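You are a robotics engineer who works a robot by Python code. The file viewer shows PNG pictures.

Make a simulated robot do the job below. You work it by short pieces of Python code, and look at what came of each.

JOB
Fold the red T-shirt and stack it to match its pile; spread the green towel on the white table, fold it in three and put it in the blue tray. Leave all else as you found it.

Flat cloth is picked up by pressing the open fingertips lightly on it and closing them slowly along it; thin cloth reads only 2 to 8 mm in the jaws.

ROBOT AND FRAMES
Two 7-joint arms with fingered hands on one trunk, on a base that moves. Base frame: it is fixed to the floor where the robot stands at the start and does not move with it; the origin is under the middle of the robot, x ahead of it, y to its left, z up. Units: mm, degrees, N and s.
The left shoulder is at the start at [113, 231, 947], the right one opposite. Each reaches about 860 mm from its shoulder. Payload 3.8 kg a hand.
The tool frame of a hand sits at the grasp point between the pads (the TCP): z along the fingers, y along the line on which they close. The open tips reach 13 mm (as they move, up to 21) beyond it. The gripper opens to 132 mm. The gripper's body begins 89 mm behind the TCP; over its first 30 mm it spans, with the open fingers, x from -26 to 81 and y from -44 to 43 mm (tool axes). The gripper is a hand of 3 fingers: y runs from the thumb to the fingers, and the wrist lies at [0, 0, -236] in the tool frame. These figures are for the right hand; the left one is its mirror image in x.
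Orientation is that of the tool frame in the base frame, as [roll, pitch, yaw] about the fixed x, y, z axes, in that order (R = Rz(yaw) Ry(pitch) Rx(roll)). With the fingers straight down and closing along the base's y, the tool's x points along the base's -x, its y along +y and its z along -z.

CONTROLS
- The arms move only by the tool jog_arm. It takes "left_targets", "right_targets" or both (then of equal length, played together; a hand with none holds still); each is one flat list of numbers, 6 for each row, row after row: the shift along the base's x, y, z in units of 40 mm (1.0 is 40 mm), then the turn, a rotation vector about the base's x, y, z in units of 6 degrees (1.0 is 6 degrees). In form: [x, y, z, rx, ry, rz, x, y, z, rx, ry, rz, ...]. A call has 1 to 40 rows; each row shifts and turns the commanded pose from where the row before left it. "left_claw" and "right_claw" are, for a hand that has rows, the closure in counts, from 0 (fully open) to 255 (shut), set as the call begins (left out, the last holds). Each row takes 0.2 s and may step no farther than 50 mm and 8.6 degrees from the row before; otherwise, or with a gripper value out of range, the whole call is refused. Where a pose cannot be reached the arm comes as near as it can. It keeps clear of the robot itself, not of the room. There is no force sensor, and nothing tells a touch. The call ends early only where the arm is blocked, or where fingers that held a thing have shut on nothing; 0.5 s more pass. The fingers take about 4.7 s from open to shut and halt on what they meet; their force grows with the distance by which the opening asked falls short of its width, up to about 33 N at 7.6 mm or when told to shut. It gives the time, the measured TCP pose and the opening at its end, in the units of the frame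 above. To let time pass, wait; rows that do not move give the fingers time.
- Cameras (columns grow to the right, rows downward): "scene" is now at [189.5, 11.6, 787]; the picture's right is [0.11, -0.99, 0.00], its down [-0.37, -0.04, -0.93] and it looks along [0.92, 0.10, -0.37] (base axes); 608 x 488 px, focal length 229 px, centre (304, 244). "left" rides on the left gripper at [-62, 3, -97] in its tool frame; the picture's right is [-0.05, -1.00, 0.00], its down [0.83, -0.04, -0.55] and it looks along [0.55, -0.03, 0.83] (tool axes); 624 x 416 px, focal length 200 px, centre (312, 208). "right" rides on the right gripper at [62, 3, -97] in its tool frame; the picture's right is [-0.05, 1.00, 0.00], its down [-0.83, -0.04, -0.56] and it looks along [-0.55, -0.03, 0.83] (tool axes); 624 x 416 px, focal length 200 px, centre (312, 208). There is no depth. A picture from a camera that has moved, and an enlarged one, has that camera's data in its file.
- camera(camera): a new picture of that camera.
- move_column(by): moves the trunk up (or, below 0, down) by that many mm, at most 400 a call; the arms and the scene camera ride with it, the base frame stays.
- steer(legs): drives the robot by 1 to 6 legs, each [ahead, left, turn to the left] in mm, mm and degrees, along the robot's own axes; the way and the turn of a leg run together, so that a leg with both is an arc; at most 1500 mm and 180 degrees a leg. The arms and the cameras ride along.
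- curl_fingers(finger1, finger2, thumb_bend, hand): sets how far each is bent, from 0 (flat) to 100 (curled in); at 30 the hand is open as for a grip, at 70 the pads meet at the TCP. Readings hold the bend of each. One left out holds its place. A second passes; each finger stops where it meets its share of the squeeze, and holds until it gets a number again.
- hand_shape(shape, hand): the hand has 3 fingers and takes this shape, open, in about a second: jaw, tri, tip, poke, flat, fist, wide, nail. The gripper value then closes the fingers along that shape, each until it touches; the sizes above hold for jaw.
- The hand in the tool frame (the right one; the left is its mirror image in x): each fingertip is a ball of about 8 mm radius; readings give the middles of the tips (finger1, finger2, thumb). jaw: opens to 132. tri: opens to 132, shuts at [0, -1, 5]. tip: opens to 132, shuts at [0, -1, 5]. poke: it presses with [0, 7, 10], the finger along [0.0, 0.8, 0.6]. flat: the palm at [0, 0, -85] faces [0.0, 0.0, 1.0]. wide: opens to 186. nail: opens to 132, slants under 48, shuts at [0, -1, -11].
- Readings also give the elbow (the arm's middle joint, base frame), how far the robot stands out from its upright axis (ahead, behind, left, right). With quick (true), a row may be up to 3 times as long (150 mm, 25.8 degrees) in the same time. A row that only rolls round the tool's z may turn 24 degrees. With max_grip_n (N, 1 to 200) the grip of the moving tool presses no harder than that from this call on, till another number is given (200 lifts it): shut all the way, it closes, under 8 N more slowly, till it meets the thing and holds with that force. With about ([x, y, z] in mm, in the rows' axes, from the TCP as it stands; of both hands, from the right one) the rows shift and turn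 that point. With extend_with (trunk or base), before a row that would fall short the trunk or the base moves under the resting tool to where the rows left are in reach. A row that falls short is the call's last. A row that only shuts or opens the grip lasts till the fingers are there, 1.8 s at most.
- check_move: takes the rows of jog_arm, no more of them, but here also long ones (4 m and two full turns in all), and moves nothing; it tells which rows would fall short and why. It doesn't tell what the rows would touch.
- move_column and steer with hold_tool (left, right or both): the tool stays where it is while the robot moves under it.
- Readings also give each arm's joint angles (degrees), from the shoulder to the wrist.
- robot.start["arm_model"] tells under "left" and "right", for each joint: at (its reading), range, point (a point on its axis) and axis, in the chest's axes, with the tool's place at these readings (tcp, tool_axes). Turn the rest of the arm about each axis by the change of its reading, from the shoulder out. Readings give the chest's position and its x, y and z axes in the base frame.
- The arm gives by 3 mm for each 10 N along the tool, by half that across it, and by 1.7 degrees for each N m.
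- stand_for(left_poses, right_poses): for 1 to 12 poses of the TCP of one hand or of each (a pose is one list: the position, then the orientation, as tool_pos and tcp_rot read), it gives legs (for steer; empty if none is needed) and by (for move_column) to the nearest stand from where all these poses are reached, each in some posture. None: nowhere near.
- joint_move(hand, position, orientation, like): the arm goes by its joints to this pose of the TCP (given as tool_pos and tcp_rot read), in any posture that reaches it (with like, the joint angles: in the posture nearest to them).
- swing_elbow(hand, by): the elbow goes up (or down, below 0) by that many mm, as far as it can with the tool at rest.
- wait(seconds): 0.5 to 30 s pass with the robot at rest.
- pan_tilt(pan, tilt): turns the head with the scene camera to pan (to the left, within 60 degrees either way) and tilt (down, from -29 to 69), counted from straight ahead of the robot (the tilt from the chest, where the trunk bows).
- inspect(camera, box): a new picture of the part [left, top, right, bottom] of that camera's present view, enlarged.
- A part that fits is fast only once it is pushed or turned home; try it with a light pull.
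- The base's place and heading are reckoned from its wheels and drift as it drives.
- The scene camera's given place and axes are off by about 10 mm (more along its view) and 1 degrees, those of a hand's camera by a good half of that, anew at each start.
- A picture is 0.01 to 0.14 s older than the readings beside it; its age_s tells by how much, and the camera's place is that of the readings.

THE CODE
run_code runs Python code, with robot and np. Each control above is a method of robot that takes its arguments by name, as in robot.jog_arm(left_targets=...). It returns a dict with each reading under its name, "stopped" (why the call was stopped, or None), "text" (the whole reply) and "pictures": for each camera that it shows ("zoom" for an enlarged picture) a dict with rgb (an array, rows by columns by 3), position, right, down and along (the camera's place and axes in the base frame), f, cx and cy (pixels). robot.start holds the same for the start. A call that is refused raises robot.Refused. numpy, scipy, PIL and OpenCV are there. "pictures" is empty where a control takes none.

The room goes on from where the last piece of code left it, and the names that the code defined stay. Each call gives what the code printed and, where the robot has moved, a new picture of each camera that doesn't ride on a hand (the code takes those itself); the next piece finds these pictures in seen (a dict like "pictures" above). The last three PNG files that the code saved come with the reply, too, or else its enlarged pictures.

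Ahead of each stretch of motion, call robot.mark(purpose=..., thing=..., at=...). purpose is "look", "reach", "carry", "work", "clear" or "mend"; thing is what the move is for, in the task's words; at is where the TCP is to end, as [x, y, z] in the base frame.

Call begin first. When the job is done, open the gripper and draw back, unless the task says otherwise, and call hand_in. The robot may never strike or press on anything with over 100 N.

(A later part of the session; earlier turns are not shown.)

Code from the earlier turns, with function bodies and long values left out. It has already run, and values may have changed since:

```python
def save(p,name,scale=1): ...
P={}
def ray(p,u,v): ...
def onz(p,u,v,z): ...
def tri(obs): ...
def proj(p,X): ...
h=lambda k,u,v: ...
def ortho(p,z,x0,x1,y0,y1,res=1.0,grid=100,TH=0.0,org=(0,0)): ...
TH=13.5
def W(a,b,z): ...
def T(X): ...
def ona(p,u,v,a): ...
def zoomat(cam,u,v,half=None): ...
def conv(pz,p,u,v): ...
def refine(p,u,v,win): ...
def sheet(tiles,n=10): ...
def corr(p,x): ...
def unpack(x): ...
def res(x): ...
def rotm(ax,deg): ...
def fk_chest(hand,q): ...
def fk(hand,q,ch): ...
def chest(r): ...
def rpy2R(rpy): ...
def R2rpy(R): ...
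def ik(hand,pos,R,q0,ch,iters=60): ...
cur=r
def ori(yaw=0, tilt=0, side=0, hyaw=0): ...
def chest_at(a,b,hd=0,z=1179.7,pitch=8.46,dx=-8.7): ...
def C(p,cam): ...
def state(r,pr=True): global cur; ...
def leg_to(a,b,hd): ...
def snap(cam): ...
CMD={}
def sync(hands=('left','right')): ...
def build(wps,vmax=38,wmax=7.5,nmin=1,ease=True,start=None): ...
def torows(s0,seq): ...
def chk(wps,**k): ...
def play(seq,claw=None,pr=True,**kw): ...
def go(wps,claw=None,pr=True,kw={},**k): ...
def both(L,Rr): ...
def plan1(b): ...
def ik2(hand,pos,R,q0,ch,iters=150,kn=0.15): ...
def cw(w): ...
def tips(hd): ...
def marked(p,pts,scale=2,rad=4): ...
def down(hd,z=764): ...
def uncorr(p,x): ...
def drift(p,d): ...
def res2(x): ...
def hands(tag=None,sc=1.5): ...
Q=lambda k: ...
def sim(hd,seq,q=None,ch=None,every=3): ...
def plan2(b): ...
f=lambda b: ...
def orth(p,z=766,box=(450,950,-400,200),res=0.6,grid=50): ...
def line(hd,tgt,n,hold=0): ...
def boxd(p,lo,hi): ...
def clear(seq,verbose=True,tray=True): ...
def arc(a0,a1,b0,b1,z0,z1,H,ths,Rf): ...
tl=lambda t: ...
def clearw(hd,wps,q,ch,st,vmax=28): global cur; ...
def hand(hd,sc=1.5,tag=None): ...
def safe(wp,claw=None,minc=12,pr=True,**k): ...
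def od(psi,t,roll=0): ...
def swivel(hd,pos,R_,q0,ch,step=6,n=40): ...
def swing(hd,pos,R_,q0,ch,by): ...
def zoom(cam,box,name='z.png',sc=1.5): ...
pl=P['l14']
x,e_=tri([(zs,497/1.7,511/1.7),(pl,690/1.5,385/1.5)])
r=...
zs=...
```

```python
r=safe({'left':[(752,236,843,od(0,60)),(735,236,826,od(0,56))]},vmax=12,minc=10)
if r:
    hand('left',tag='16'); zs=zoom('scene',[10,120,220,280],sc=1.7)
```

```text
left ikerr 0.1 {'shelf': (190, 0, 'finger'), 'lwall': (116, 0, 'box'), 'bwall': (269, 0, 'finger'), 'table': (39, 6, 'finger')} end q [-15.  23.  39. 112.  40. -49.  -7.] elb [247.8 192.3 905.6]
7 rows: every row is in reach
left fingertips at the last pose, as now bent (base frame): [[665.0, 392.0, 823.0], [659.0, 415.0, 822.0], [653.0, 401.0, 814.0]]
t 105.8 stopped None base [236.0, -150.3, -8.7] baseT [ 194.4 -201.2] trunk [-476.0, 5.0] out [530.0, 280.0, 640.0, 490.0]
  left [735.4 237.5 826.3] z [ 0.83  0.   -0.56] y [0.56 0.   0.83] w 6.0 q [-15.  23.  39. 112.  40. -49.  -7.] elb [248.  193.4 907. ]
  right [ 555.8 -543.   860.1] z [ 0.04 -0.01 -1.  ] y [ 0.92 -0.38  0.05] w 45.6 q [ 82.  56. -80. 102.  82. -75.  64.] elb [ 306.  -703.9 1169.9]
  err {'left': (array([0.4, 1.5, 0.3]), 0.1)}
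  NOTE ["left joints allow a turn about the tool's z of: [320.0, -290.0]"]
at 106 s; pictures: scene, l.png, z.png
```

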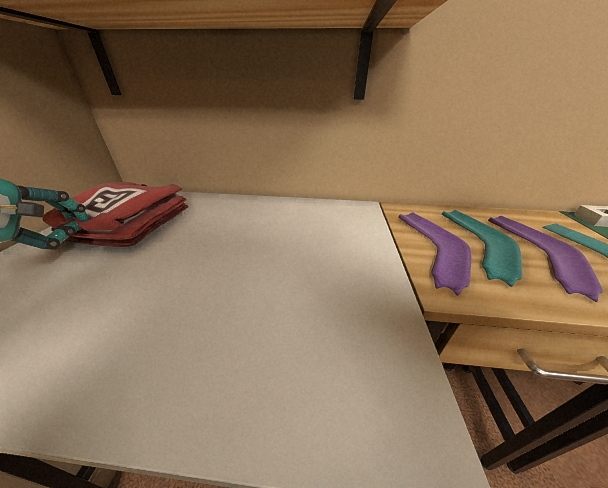

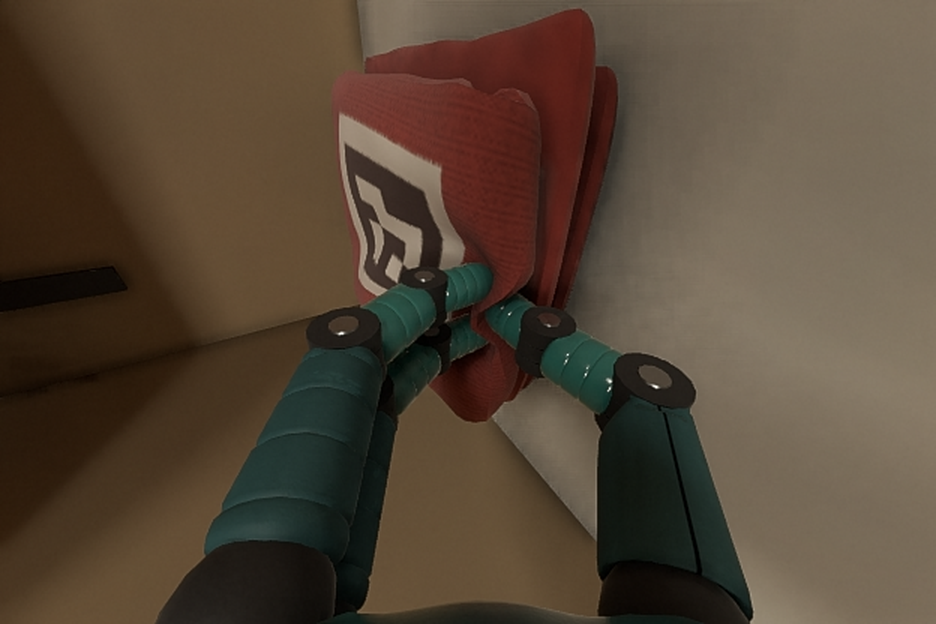

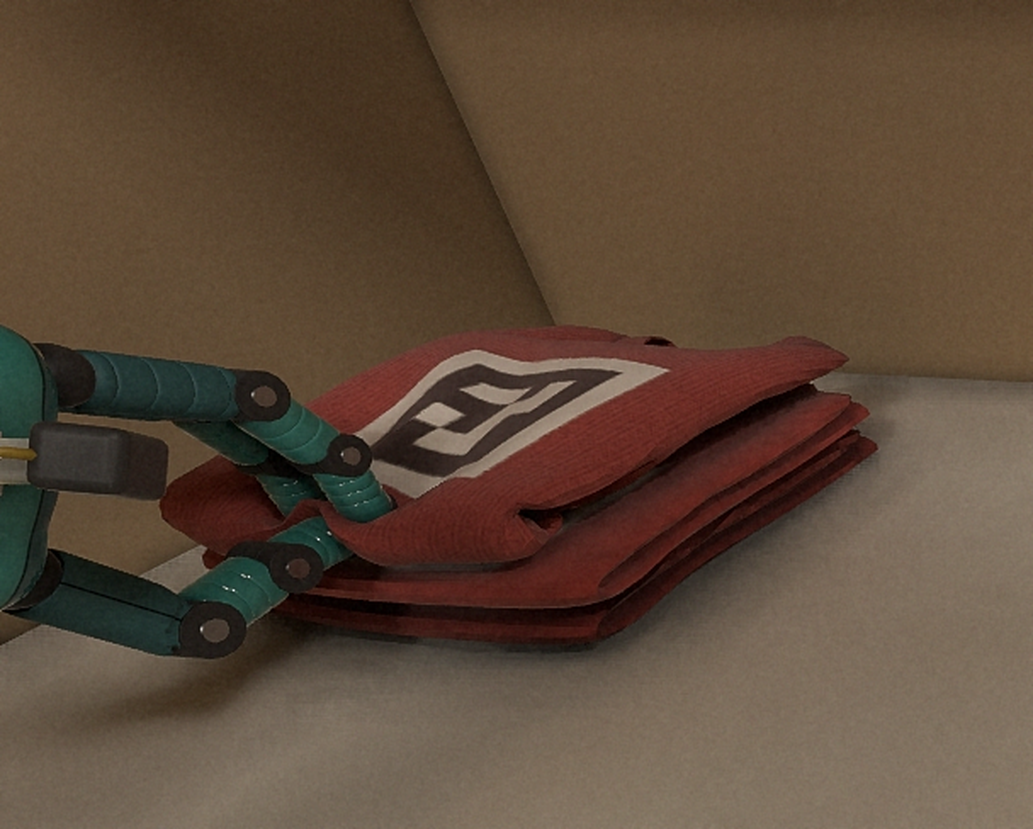

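```python
pl=P['l16']
for nm,a_,b_ in [('fold corner R',(525,545),(530,100)),('fold corner L',(162,510),(482,420)),('print FR',(670,370),(339,113)),('print NR',(470,476),(440,165)),('pile NR',(612,590),(585,12))]:
    x,e_=tri([(zs,a_[0]/1.7,a_[1]/1.7),(pl,b_[0]/1.5,b_[1]/1.5)]); print(nm,T(x),e_)
bx=(660,1000,100,400)
sheet([orth(pl,z=795,box=bx,res=0.6),orth(pl,z=815,box=bx,res=0.6),orth(zs,z=795,box=bx,res=0.6),orth(zs,z=818,box=bx,res=0.6)],2).save('o2.png')
```

```text
fold corner R [733.  166.8 815.6] [1.2, 1.2]
fold corner L [712.7 279.2 834.6] [2.6, 2.6]
print FR [844.5 176.1 840.5] [1.9, 1.9]
print NR [741.6 184.3 839.6] [1.0, 1.0]
pile NR [738.2 144.9 793.7] [1.1, 1.1]
at 106 s; pictures: o2.png
```

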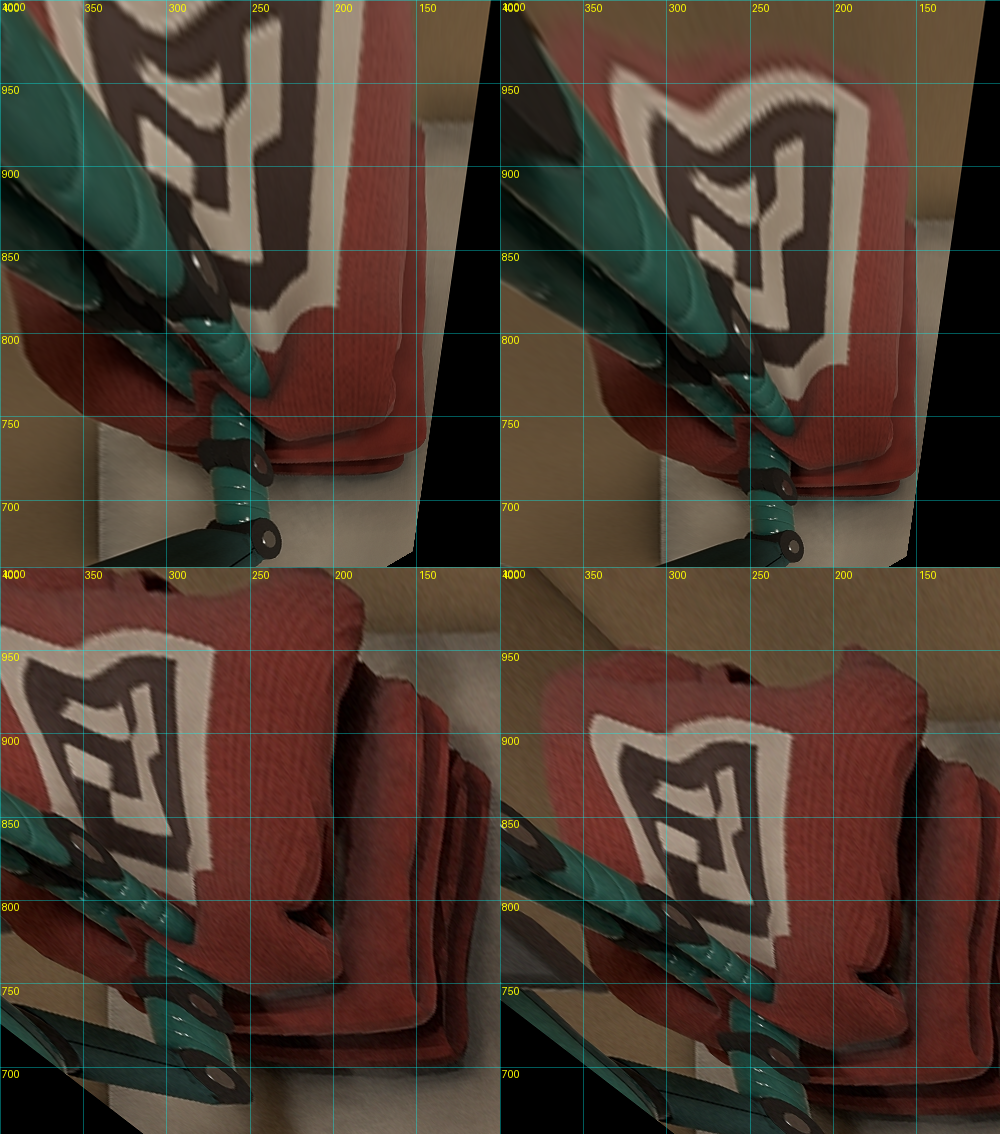

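```python
robot.mark(purpose="clear",thing="red T-shirt",at=W(680,236,850).tolist())
r=play({'left':line('left',(733,236,828),4,1)},claw={'left':cw(32)},pr=False)
r=safe({'left':[(700,236,830,od(0,56)),(672,232,860,od(0,54))]},vmax=14,minc=10)
hand('left',tag='17'); zs=zoom('scene',[10,120,220,280],sc=1.7)
```

```text
NOTE ["left joints allow a turn about the tool's z of: [320.0, -290.0]"]
left ikerr 0.3 {'shelf': (220, 7, 'finger'), 'lwall': (117, 2, 'box'), 'bwall': (304, 0, 'finger'), 'table': (41, 0, 'finger')} end q [-25.  21.  43. 125.  43. -55.  -3.] elb [192.7 199.8 925.1]
8 rows: every row is in reach
left fingertips at the last pose, as now bent (base frame): [[620.0, 376.0, 876.0], [614.0, 400.0, 876.0], [588.0, 381.0, 837.0]]
t 109.7 stopped None base [236.0, -150.3, -8.7] baseT [ 194.4 -201.2] trunk [-476.0, 5.0] out [530.0, 280.0, 620.0, 490.0]
  left [672.  234.2 859.9] z [ 0.81  0.   -0.59] y [0.59 0.   0.81] w 32.1 q [-24.  21.  43. 125.  43. -55.  -4.] elb [193.6 198.3 924.1]
  right [ 555.8 -542.9  860.5] z [ 0.05 -0.02 -1.  ] y [ 0.92 -0.38  0.05] w 45.6 q [ 82.  56. -80. 102.  82. -75.  64.] elb [ 306.  -703.9 1169.9]
  err {'left': (array([ 0. ,  2.2, -0.1]), 0.1)}
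  NOTE ["left joints allow a turn about the tool's z of: [300.0, -300.0]"]
at 110 s; pictures: scene, l.png, z.png
```

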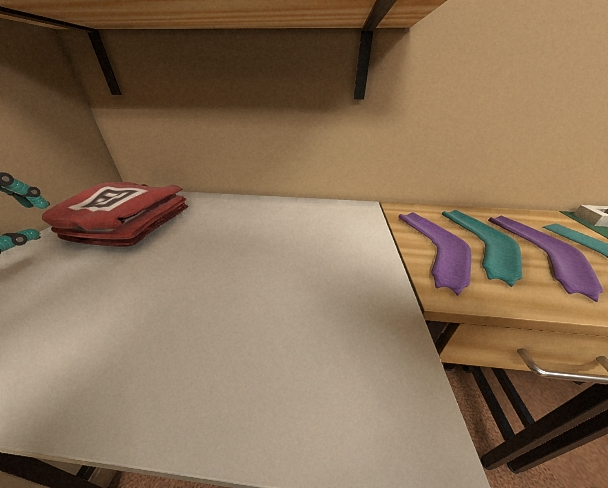

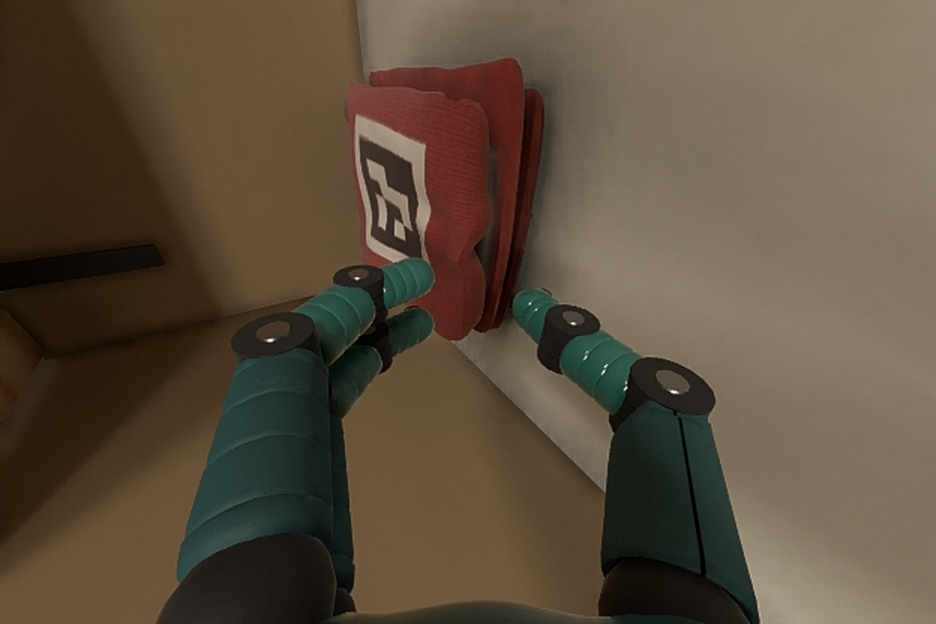

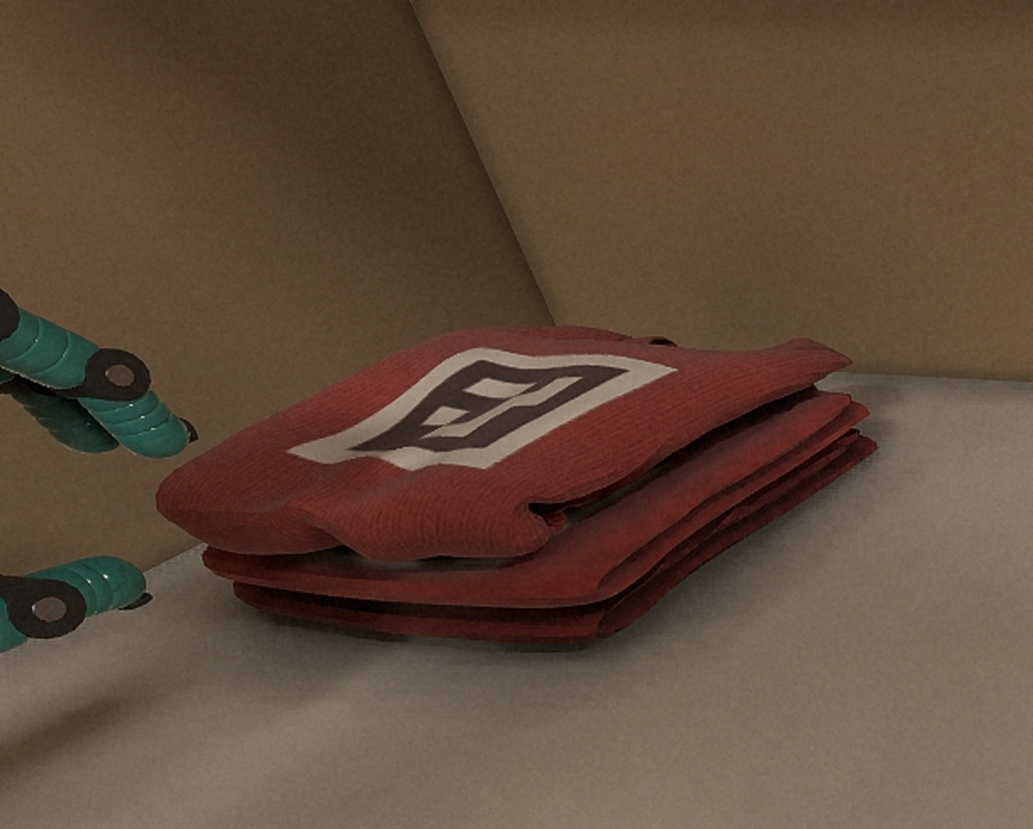

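```python
robot.mark(purpose="reach",thing="green towel",at=W(720,-170,1320).tolist())
lg=leg_to(170,-150,0); print(lg)
r=state(robot.steer(legs=[lg],hold_tool='left')); sync()
state(robot.pan_tilt(pan=3,tilt=32),False)
wp=both([(650,160,940,ori(0,35)),(645,110,985,ori(0,22)),(640,90,990,ori(0,18))],[(620,-300,1020,ori(0,12)),(640,-240,1220,ori(0,30)),(720,-190,1320,ori(0,42))])
sq=build(wp); clear(sq); chk(wp)
```

```text
[-34.01339500002599, 45.872056691713475, 22.2]
t 113.8 stopped None base [203.1, -106.0, 13.3] baseT [ 172.7 -150.5] trunk [-476.0, 5.0] out [530.0, 280.0, 440.0, 490.0]
  left [671.  236.5 859.5] z [ 0.81  0.   -0.59] y [ 0.59 -0.    0.81] w 32.1 q [  7.  22.  15. 117.  25. -64.  -0.] elb [205.4 221.2 879.9]
  right [ 635.1 -327.3  860.1] z [ 0.05  0.   -1.  ] y [ 1.   -0.    0.05] w 45.6 q [ 81.  56. -80. 102.  82. -75.  63.] elb [ 465.8 -570.5 1170.1]
left ikerr 0.1 {'shelf': (121, 14, 'finger'), 'lwall': (45, 12, 'fore0.0'), 'bwall': (348, 10, 'finger'), 'table': (84, 0, 'finger')} end q [  52.   50.  -20.  117.   59. -114.   51.] elb [ 415.3  291.9 1054.5]
right ikerr 0.3 {'shelf': (112, 6, 'finger'), 'lwall': (514, 15, 'cam'), 'bwall': (296, 15, 'finger'), 'table': (139, 0, 'finger')} end q [126.  45. -67.  83.  81. -94.  65.] elb [ 462.  -447.8 1380.9]
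16 rows: every row is in reach
left fingertips at the last pose, as now bent (base frame): [[628.0, 231.0, 993.0], [622.0, 254.0, 993.0], [580.0, 232.0, 979.0]]
right fingertips at the last pose, as now bent (base frame): [[767.0, 1.0, 1337.0], [773.0, -22.0, 1337.0], [724.0, -22.0, 1296.0]]
at 115 s; pictures: scene
```

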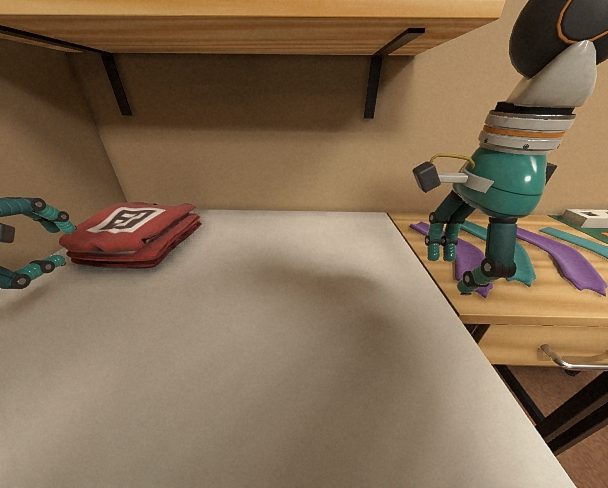

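```python
wp=both([(672,200,905,ori(0,50)),(680,160,960,ori(0,46)),(690,140,985,ori(0,44))],[(620,-300,1020,ori(0,12)),(645,-240,1220,ori(0,30)),(745,-190,1320,ori(0,42))])
r=safe(wp)
if r:
    hand('left',2,'18'); hand('right',2,'18')
```

```text
left ikerr 0.3 {'shelf': (104, 15, 'finger'), 'lwall': (117, 0, 'fore0.0'), 'bwall': (328, 15, 'finger'), 'table': (79, 0, 'finger')} end q [  32.   25.    6.  125.   20. -104.   16.] elb [350.5 210.4 923.1]
right ikerr 0.2 {'shelf': (112, 6, 'finger'), 'lwall': (514, 15, 'cam'), 'bwall': (271, 15, 'finger'), 'table': (140, 0, 'finger')} end q [125.  43. -68.  77.  79. -93.  61.] elb [ 467.  -437.1 1377. ]
16 rows: every row is in reach
left fingertips at the last pose, as now bent (base frame): [[661.0, 290.0, 998.0], [656.0, 314.0, 998.0], [624.0, 294.0, 965.0]]
right fingertips at the last pose, as now bent (base frame): [[791.0, 7.0, 1337.0], [797.0, -16.0, 1337.0], [748.0, -16.0, 1296.0]]
t 118.8 stopped None base [203.1, -105.9, 13.3] baseT [ 172.8 -150.4] trunk [-476.0, 5.0] out [610.0, 280.0, 420.0, 360.0]
  left [690.2 139.7 984.9] z [ 0.7   0.   -0.72] y [ 0.72 -0.    0.7 ] w 32.1 q [  33.   24.    6.  125.   20. -104.   15.] elb [351.2 207.8 921. ]
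  right [ 744.7 -189.5 1320.5] z [ 0.67 -0.   -0.74] y [ 0.74 -0.    0.67] w 45.9 q [126.  42. -68.  77.  80. -93.  61.] elb [ 467.3 -436.  1377.1]
  err {'left': (array([ 0.2, -0.3, -0.1]), 0.2), 'right': (array([-0.3,  0.5,  0.5]), 0.1)}
  NOTE ["left joints allow a turn about the tool's z of: [240.0, -150.0]", "right joints allow a turn about the tool's z of: [110.0, -230.0]"]
at 119 s; pictures: scene, l.png, r.png
```

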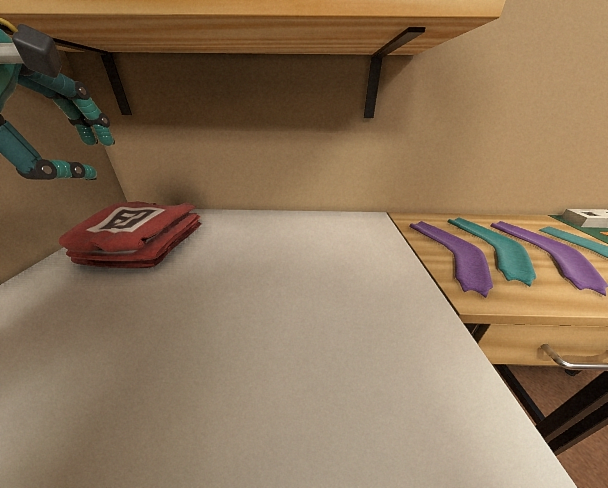

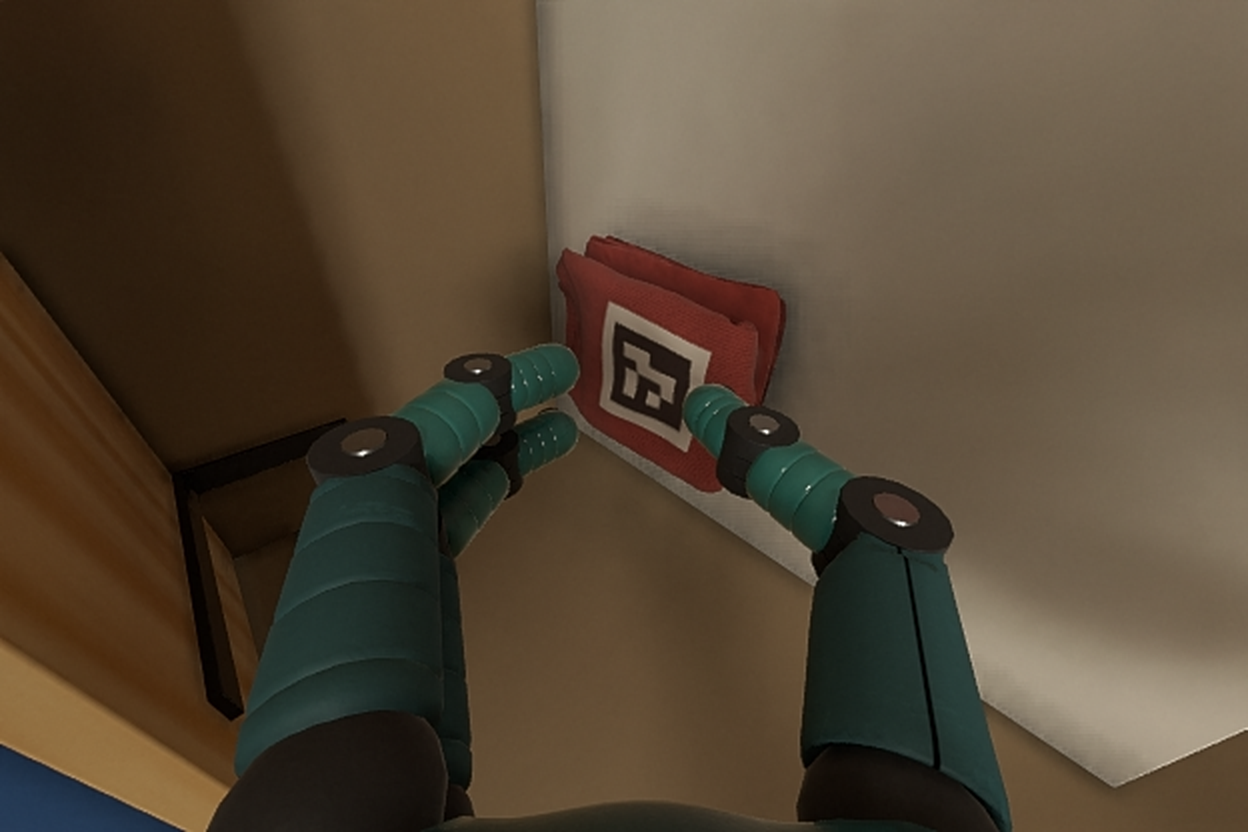

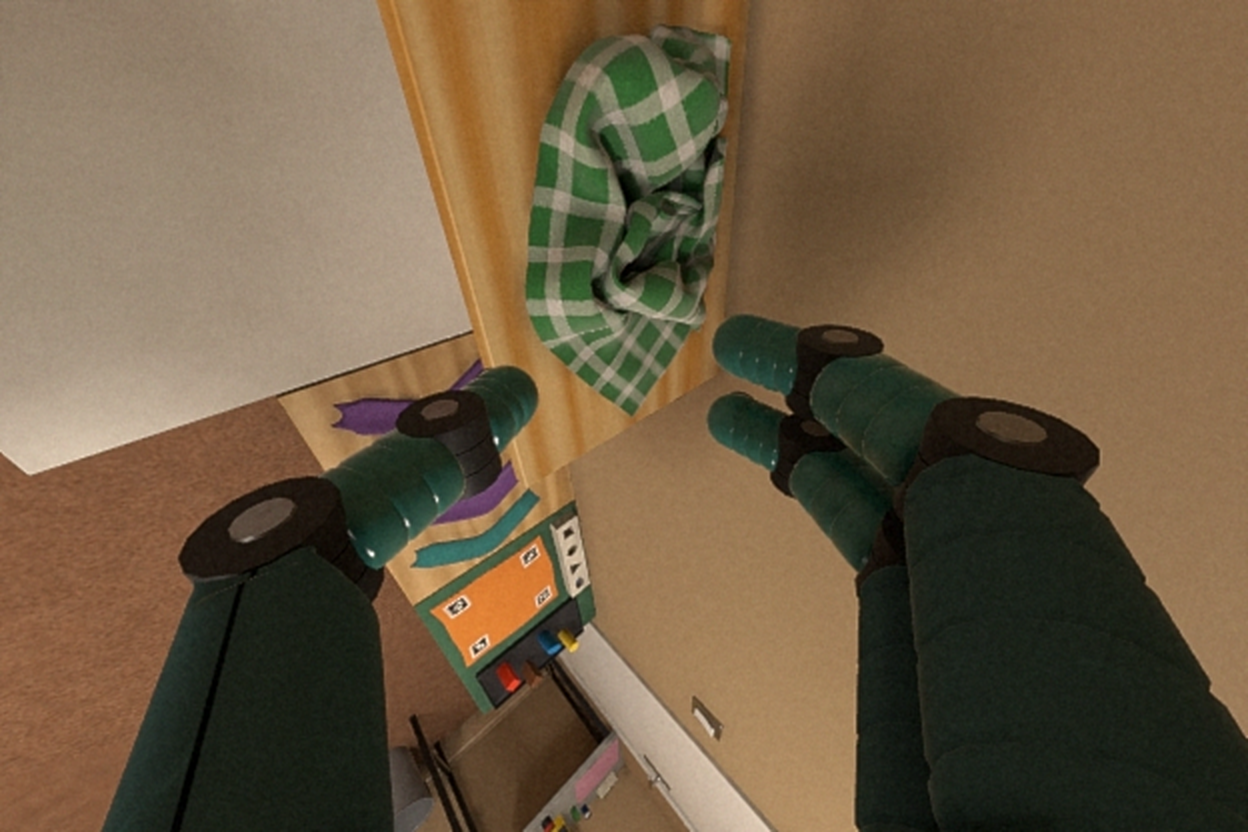

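```python
zr=zoom('right',[220,0,400,250],'z.png',2); P['z18']=zr
ortho(zr,1156,760,1080,-420,20,res=0.45,grid=50,TH=TH).save('o1.png')
zl=C(robot.inspect(camera='left',box=[260,105,420,260])['pictures']['zoom'],'left')
zs=C(robot.inspect(camera='scene',box=[50,180,215,290])['pictures']['zoom'],'scene')
bx=(680,1000,100,380)
sheet([orth(zl,z=795,box=bx,res=0.5),orth(zl,z=822,box=bx,res=0.5)],2).save('o2.png')
x,e_=tri([(P['r18'],633/2,415/2),(Q('r2'),532/2,764/2),(Q('r1'),616/2,817/2)]);print('corner',T(x),e_)
x,e_=tri([(P['r18'],538/2,484/2),(Q('r2'),489/2,707/2),(Q('r1'),572/2,790/2)]);print('shelf corner',T(x),e_)
```

```text
corner [ 897.3 -350.9 1153.6] [2.7, 1.6, 1.2]
shelf corner [ 788.4 -367.  1150.1] [1.5, 3.9, 4.1]
at 119 s; pictures: z.png, o1.png, o2.png
```

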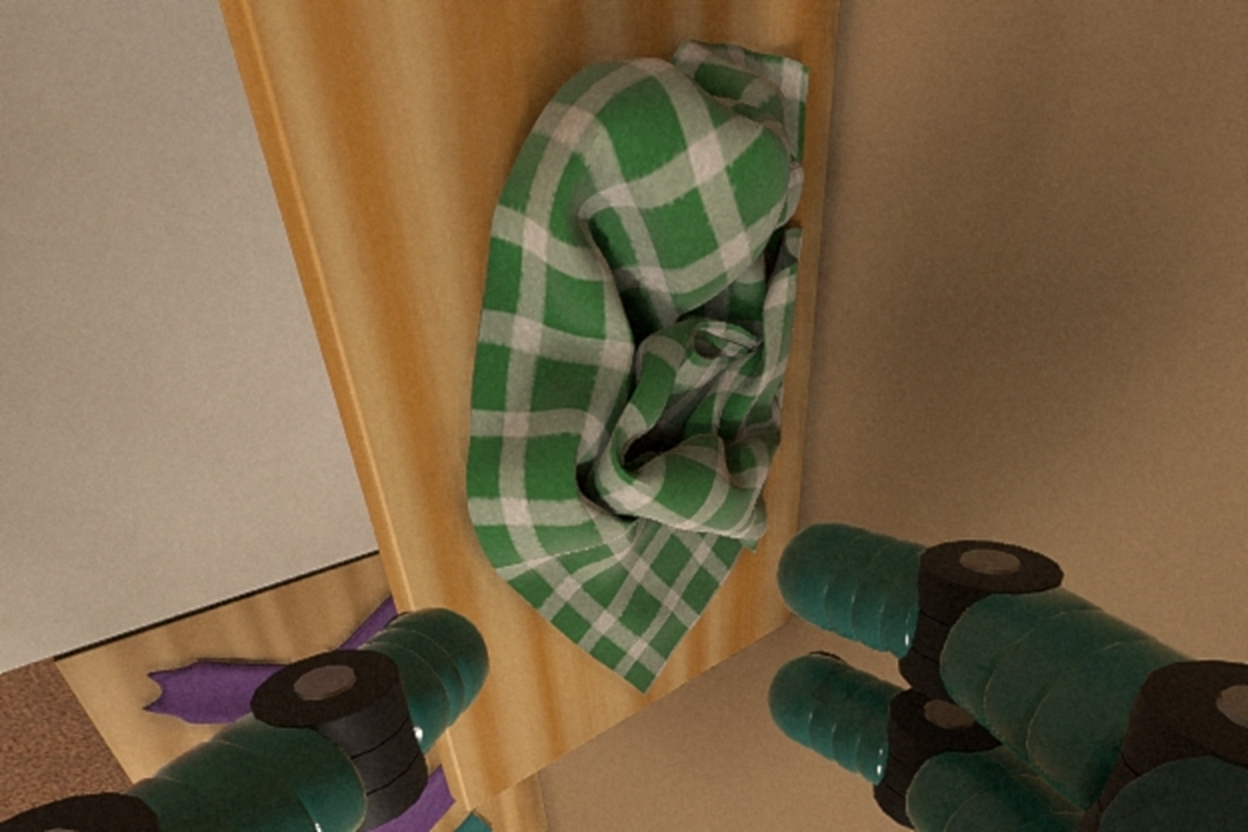

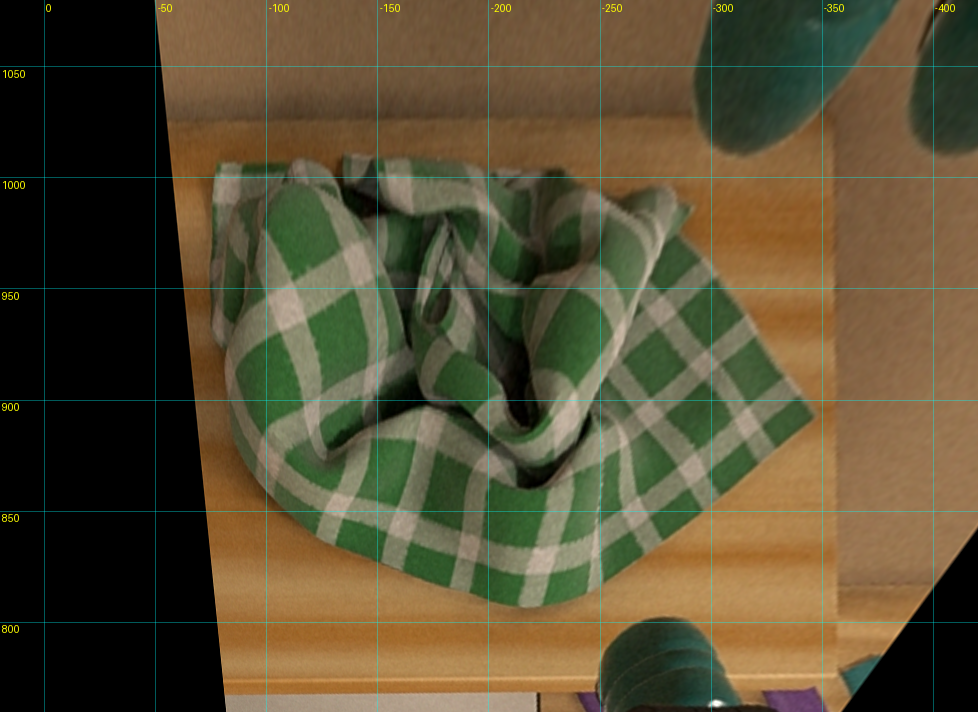

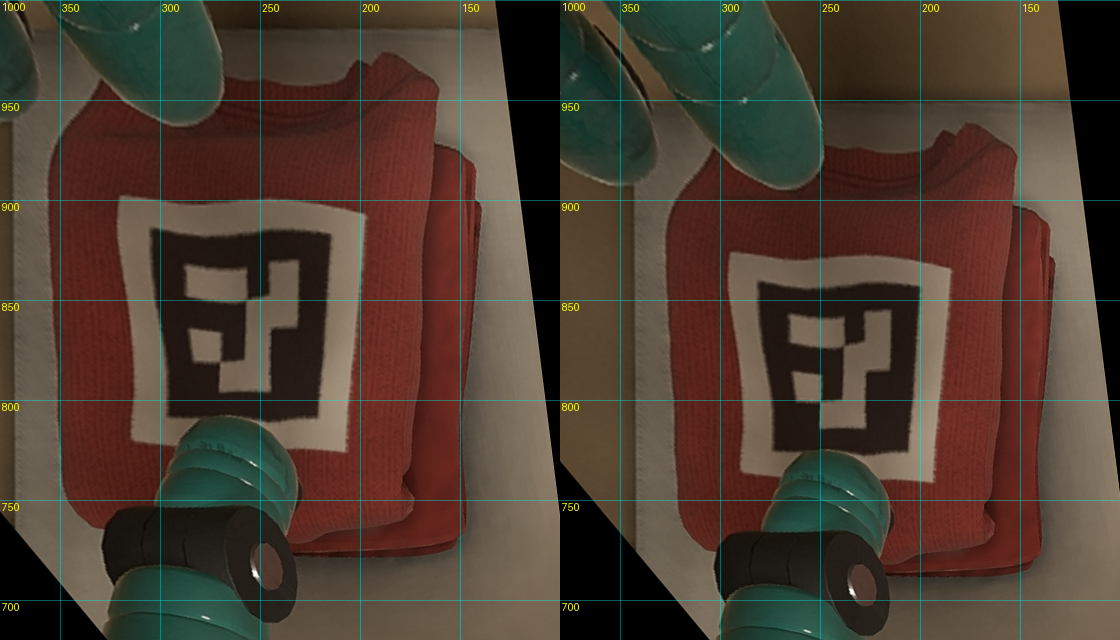

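```python
def pose(a,b,z,R_): return [*map(float,W(a,b,z)),*map(float,R2rpy(R_))]
def sf(**k):
    r=robot.stand_for(**k); print(r['text'])
    if r.get('legs'):
        x,y,h0=cur['robot x, y, heading']
        for dx,dy,dt in r['legs']:
            d=rotm([0,0,1],h0+dt/2)@np.array([dx,dy,0])*np.sinc(np.radians(dt)/2/np.pi); x+=d[0];y+=d[1];h0+=dt
        print('  ->',T([x,y,0]),h0-TH)
    return r
sf(right_poses=[pose(897,-320,1165,ori(90,0))])
sf(right_poses=[pose(897,-320,1165,ori(90,12))])
sf(right_poses=[pose(897,-320,1165,ori(90,22))])
sf(right_poses=[pose(930,-150,780,ori(0,0))])
sf(left_poses=[pose(930,150,780,ori(0,0))],right_poses=[pose(930,-150,780,ori(0,0))])
```

```text
legs: [[150.0, 150.0, 0.0], [0.0, 0.0, 30.0]]
by: 0.0
  -> [323.3  -0.9   0. ] 29.799999999999997
legs: [[150.0, 150.0, 0.0], [0.0, 0.0, 15.0]]
by: 0.0
  -> [323.3  -0.9   0. ] 14.8
legs: [[150.0, 150.0, 0.0]]
by: 0.0
  -> [323.3  -0.9   0. ] -0.1999999999999993
legs: [[225.0, 150.0, 0.0]]
by: -100.0
  -> [398.3  -1.2   0. ] -0.1999999999999993
legs: [[225.0, 150.0, 0.0]]
by: -100.0
  -> [398.3  -1.2   0. ] -0.1999999999999993
at 119 s; pictures: scene
```

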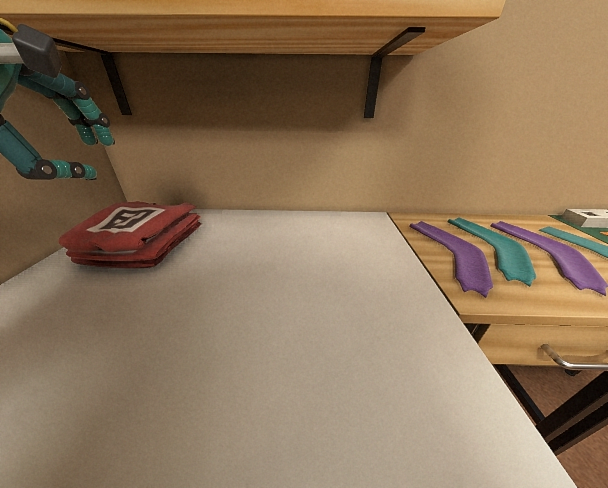

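```python
for hd_,a0 in ((25,185),(30,185),(35,185)):
    ch=chest_at(a0,-150,hd_,dx=-9); q=np.array(cur['right_joint angles'],float)
    print('heading',hd_)
    for w in [(745,-190,1320,ori(0,42)),(830,-280,1260,ori(45,25)),(900,-320,1200,ori(90,10)),(900,-320,1163,ori(90,8)),(860,-300,1300,ori(70,25)),(700,-280,1420,ori(30,45)),(640,-250,1400,ori(0,50))]:
        q,e_,pts=ik('right',W(*w[:3]),w[3],q,ch,iters=200); print('  ',w[:3],'err %.1f'%e_,q.round(0),'elb',T(pts[3]),'wr',T(pts[5]))
    q,e_,pts=ik('left',*CMD['left'],np.array(cur['left_joint angles'],float),ch,iters=200); print('  left err %.1f'%e_,q.round(0),'elb',T(pts[3]))
```

```text
heading 25
   (745, -190, 1320) err 0.0 [ 125.   75.  -69.  104.   84. -106.   76.] elb [ 565.9 -461.3 1371.4] wr [ 586.8 -190.1 1495.6]
   (830, -280, 1260) err 0.0 [ 114.   80.  -70.   84.   89. -102.    7.] elb [ 572.7 -491.8 1333.3] wr [ 730.1 -280.1 1474.2]
   (900, -320, 1200) err 0.0 [ 110.   68.  -75.   47.   92. -104.  -62.] elb [ 606.3 -428.8 1315.5] wr [ 858.9 -320.  1432.7]
   (900, -320, 1163) err 0.0 [ 105.   69.  -74.   50.   93. -102.  -61.] elb [ 610.3 -437.  1298. ] wr [ 867.1 -320.  1397. ]
   (860, -300, 1300) err 0.0 [ 119.   76.  -71.   68.   87. -104.  -29.] elb [ 576.1 -468.4 1349.2] wr [ 760.1 -300.1 1514.2]
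   (700, -280, 1420) err 0.0 [ 145.   84.  -77.  100.   91. -112.   34.] elb [ 508.2 -514.5 1403. ] wr [ 532.9 -280.1 1587.1]
   (640, -250, 1400) err 0.2 [ 151.   83.  -79.  114.   95. -112.   79.] elb [ 496.4 -513.8 1415.3] wr [ 458.9 -250.3 1551.7]
  left err 0.0 [ 49.  10. -13. 105.  19. -95.  11.] elb [310.7 186.1 952.4]
heading 30
   (745, -190, 1320) err 0.3 [ 127.   81.  -71.  107.   85. -108.   77.] elb [ 579.1 -460.9 1368.6] wr [ 586.7 -190.3 1495.5]
   (830, -280, 1260) err 0.0 [ 114.   88.  -70.   88.   90. -103.    9.] elb [ 582.1 -495.7 1329.2] wr [ 730.1 -280.1 1474.2]
   (900, -320, 1200) err 0.0 [ 108.   78.  -75.   55.   93. -104.  -59.] elb [ 614.8 -444.7 1313.3] wr [ 858.9 -320.  1432.7]
   (900, -320, 1163) err 0.0 [ 103.   78.  -74.   58.   94. -102.  -57.] elb [ 617.9 -452.  1297.4] wr [ 867.1 -320.  1397. ]
   (860, -300, 1300) err 0.1 [ 118.   84.  -71.   74.   87. -106.  -27.] elb [ 587.  -474.4 1343.6] wr [ 759.9 -300.1 1514.2]
   (700, -280, 1420) err 0.0 [ 155.   89.  -88.  103.   92. -114.   35.] elb [ 517.2 -514.  1401.5] wr [ 532.9 -280.1 1587.1]
   (640, -250, 1400) err 0.2 [ 161.   88.  -89.  117.   97. -114.   80.] elb [ 505.3 -512.1 1414.8] wr [ 458.9 -250.3 1551.7]
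  left err 0.0 [ 52.   7. -16. 100.  19. -92.  10.] elb [300.8 180.2 962.2]
heading 35
   (745, -190, 1320) err 0.1 [ 130.   87.  -74.  111.   87. -110.   79.] elb [ 590.9 -459.3 1365.3] wr [ 586.8 -190.1 1495.6]
   (830, -280, 1260) err 0.0 [ 115.   96.  -71.   92.   91. -105.   10.] elb [ 589.7 -497.7 1324.7] wr [ 730.1 -280.1 1474.2]
   (900, -320, 1200) err 0.0 [ 108.   87.  -76.   62.   94. -105.  -56.] elb [ 620.8 -454.8 1312.2] wr [ 858.9 -320.  1432.7]
   (900, -320, 1163) err 0.0 [ 103.   88.  -75.   64.   96. -102.  -55.] elb [ 622.6 -461.6 1298.8] wr [ 867.1 -320.  1397. ]
   (860, -300, 1300) err 0.1 [ 119.   91.  -72.   78.   87. -108.  -26.] elb [ 596.7 -477.4 1337.3] wr [ 760.  -300.  1514.2]
   (700, -280, 1420) err 7.8 [ 169.   93. -102.  105.   93. -114.   36.] elb [ 528.2 -511.4 1397. ] wr [ 535.5 -279.1 1585.2]
   (640, -250, 1400) err 17.5 [ 169.   91.  -97.  119.   98. -114.   81.] elb [ 524.9 -504.5 1407. ] wr [ 464.8 -247.9 1548.4]
  left err 0.1 [ 55.   4. -19.  95.  20. -89.   8.] elb [291.  173.6 972.7]
at 119 s; pictures: none, as the robot has not moved
```

```python
robot.mark(purpose="reach",thing="green towel",at=W(900,-320,1164).tolist())
r=state(robot.steer(legs=[leg_to(188,-150,28)],hold_tool='both')); sync()
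if not r['stopped']:
    r=safe({'right':[(825,-285,1275,ori(48,22)),(898,-320,1215,ori(88,6))]},claw={'right':cw(34)})
    if r:
        p=hand('right',1.5,'19'); ortho(p,1152,780,1040,-420,-150,res=0.35,grid=25,TH=TH).save('o1.png')
        x,e_=None,None
```

```text
t 123.2 stopped None base [216.9, -101.7, 41.2] baseT [ 187.2 -149.5] trunk [-476.0, 5.0] out [620.0, 280.0, 310.0, 520.0]
  left [690.4 139.  985.9] z [ 0.69  0.   -0.72] y [0.72 0.   0.69] w 32.1 q [ 52.   9. -16. 102.  20. -93.  11.] elb [303.6 185.1 961.1]
  right [ 743.7 -190.8 1320.4] z [ 0.67  0.   -0.74] y [0.74 0.   0.67] w 45.9 q [ 123.   78.  -66.  106.   83. -109.   76.] elb [ 576.7 -459.4 1362.9]
right ikerr 0.2 {'shelf': (85, 14, 'finger'), 'lwall': (522, 0, 'cam'), 'bwall': (99, 14, 'box'), 'table': (479, 14, 'finger')} end q [ 112.   67.  -75.   38.   91. -109.  -65.] elb [ 615.  -402.2 1323.6]
15 rows: every row is in reach
right fingertips at the last pose, as now bent (base frame): [[931.0, -73.0, 1209.0], [955.0, -68.0, 1211.0], [955.0, -133.0, 1211.0]]
t 126.7 stopped None base [216.9, -101.6, 41.2] baseT [ 187.2 -149.4] trunk [-476.0, 5.0] out [620.0, 280.0, 310.0, 550.0]
  left [690.9 139.2 985.9] z [ 0.69  0.   -0.72] y [0.72 0.   0.69] w 32.1 q [ 52.   9. -16. 102.  20. -93.  11.] elb [304.6 184.9 961.2]
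  right [ 897.9 -320.5 1214.5] z [ 0.1   0.   -0.99] y [0.03 1.   0.01] w 34.8 q [ 112.   68.  -77.   38.   92. -109.  -65.] elb [ 614.5 -404.7 1325.1]
  err {'right': (array([-0.1, -0.5, -0.5]), 0.1)}
  NOTE ["right joints allow a turn about the tool's z of: [230.0, -100.0]"]
at 127 s; pictures: scene, r.png, o1.png
```

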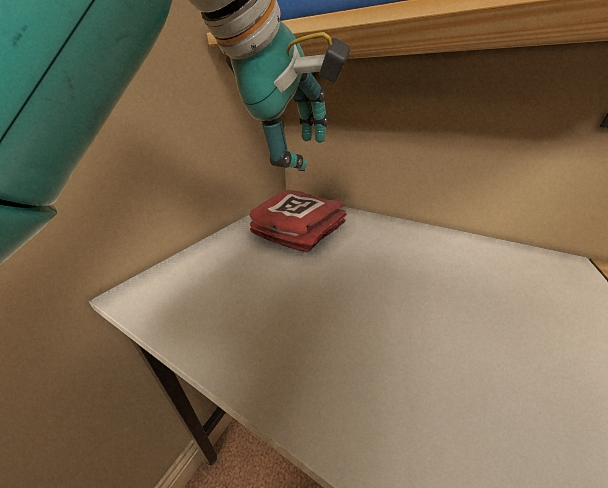

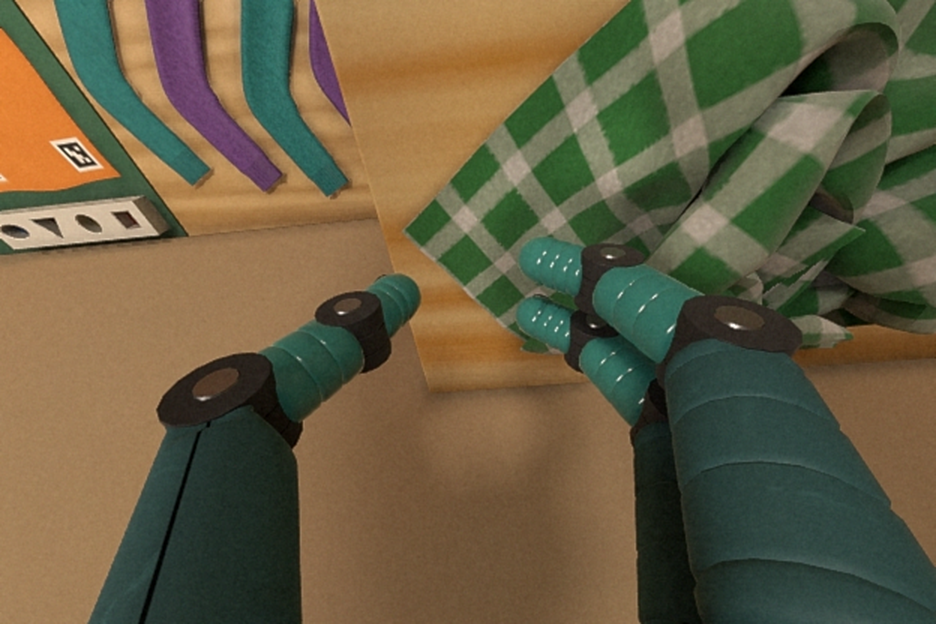

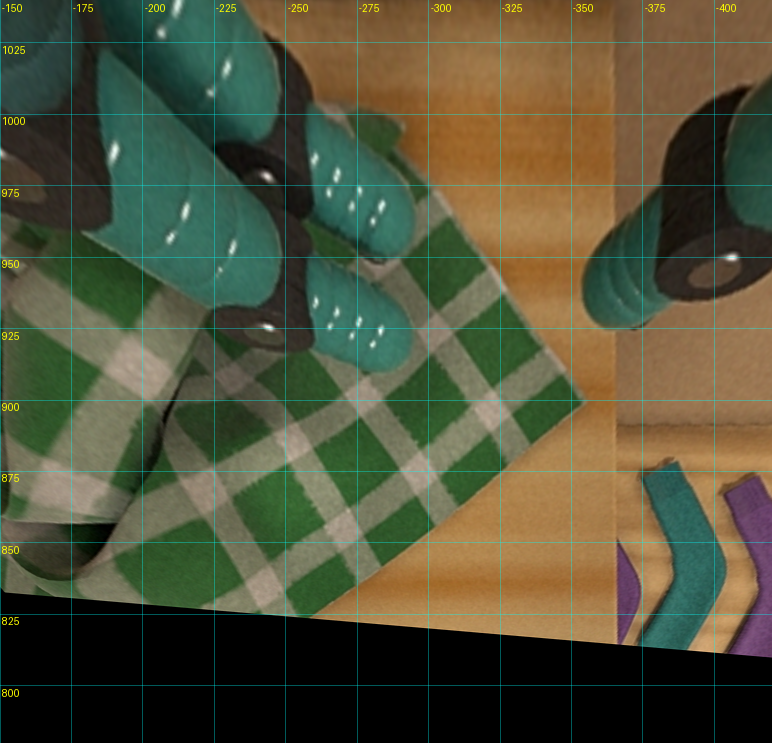

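```python
r=go({'right':[(903,-321,1182,ori(83,3)),(903,-321,1164.5)]},vmax=14)
hand('right')
```

```text
t 128.3 stopped None base [216.9, -101.6, 41.2] baseT [ 187.2 -149.4] trunk [-476.0, 5.0] out [620.0, 280.0, 310.0, 550.0]
  left [690.5 139.3 985.8] z [ 0.69  0.   -0.72] y [0.72 0.   0.69] w 32.1 q [ 52.   9. -16. 102.  20. -93.  11.] elb [303.6 185.2 960.9]
  right [ 903.5 -321.  1165.4] z [ 0.06  0.   -1.  ] y [0.12 0.99 0.01] w 34.8 q [ 106.   68.  -75.   40.   93. -106.  -59.] elb [ 622.7 -409.7 1301. ]
  err {'right': (array([0.5, 0. , 0.9]), 0.3)}
  NOTE ["right joints allow a turn about the tool's z of: [230.0, -110.0]"]
at 128 s; pictures: scene, r.png
```

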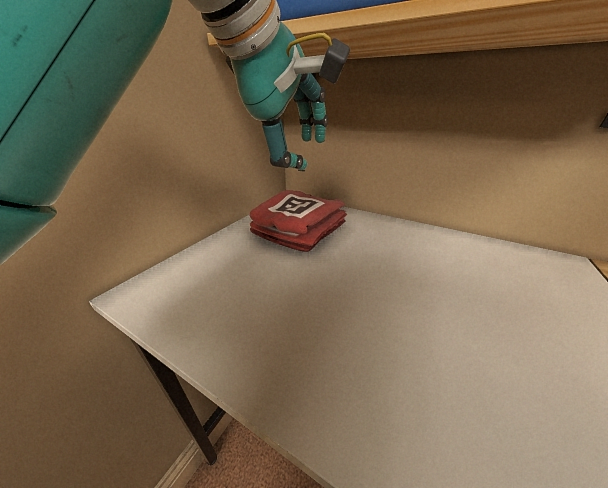

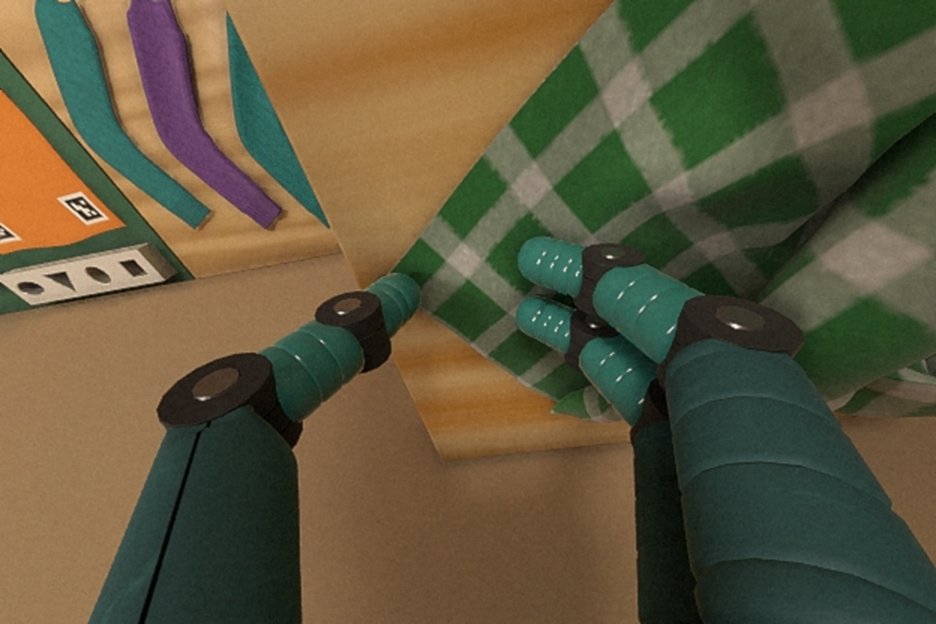

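```python
r=play({'right':line('right',(903.5,-316,1162.3),2,0)+[(W(903.5+i*.2,-316+i*1.6,1162),CMD['right'][1]) for i in range(1,7)]},claw={'right':255})
print(r['right_fingertips']); hand('right')
```

```text
t 130.6 stopped None base [216.9, -101.6, 41.2] baseT [ 187.2 -149.4] trunk [-476.0, 5.0] out [620.0, 280.0, 310.0, 530.0]
  left [689.8 139.  985.1] z [ 0.69 -0.   -0.72] y [0.72 0.   0.69] w 32.1 q [ 52.   9. -16. 102.  20. -93.  11.] elb [303.6 185.2 960.9]
  right [ 904.2 -307.5 1166.2] z [ 0.06 -0.   -1.  ] y [0.12 0.99 0.  ] w 0.0 q [ 107.   66.  -75.   38.   93. -106.  -59.] elb [ 624.5 -396.8 1301.1]
  err {'right': (array([-0.5, -1.1,  4.2]), 0.4)}
  NOTE ["right joints allow a turn about the tool's z of: [230.0, -110.0]"]
[[11.4, 4.2, 5.1], [-12.4, 2.7, 6.0], [0.0, -8.8, 5.2]]
at 131 s; pictures: scene, r.png
```

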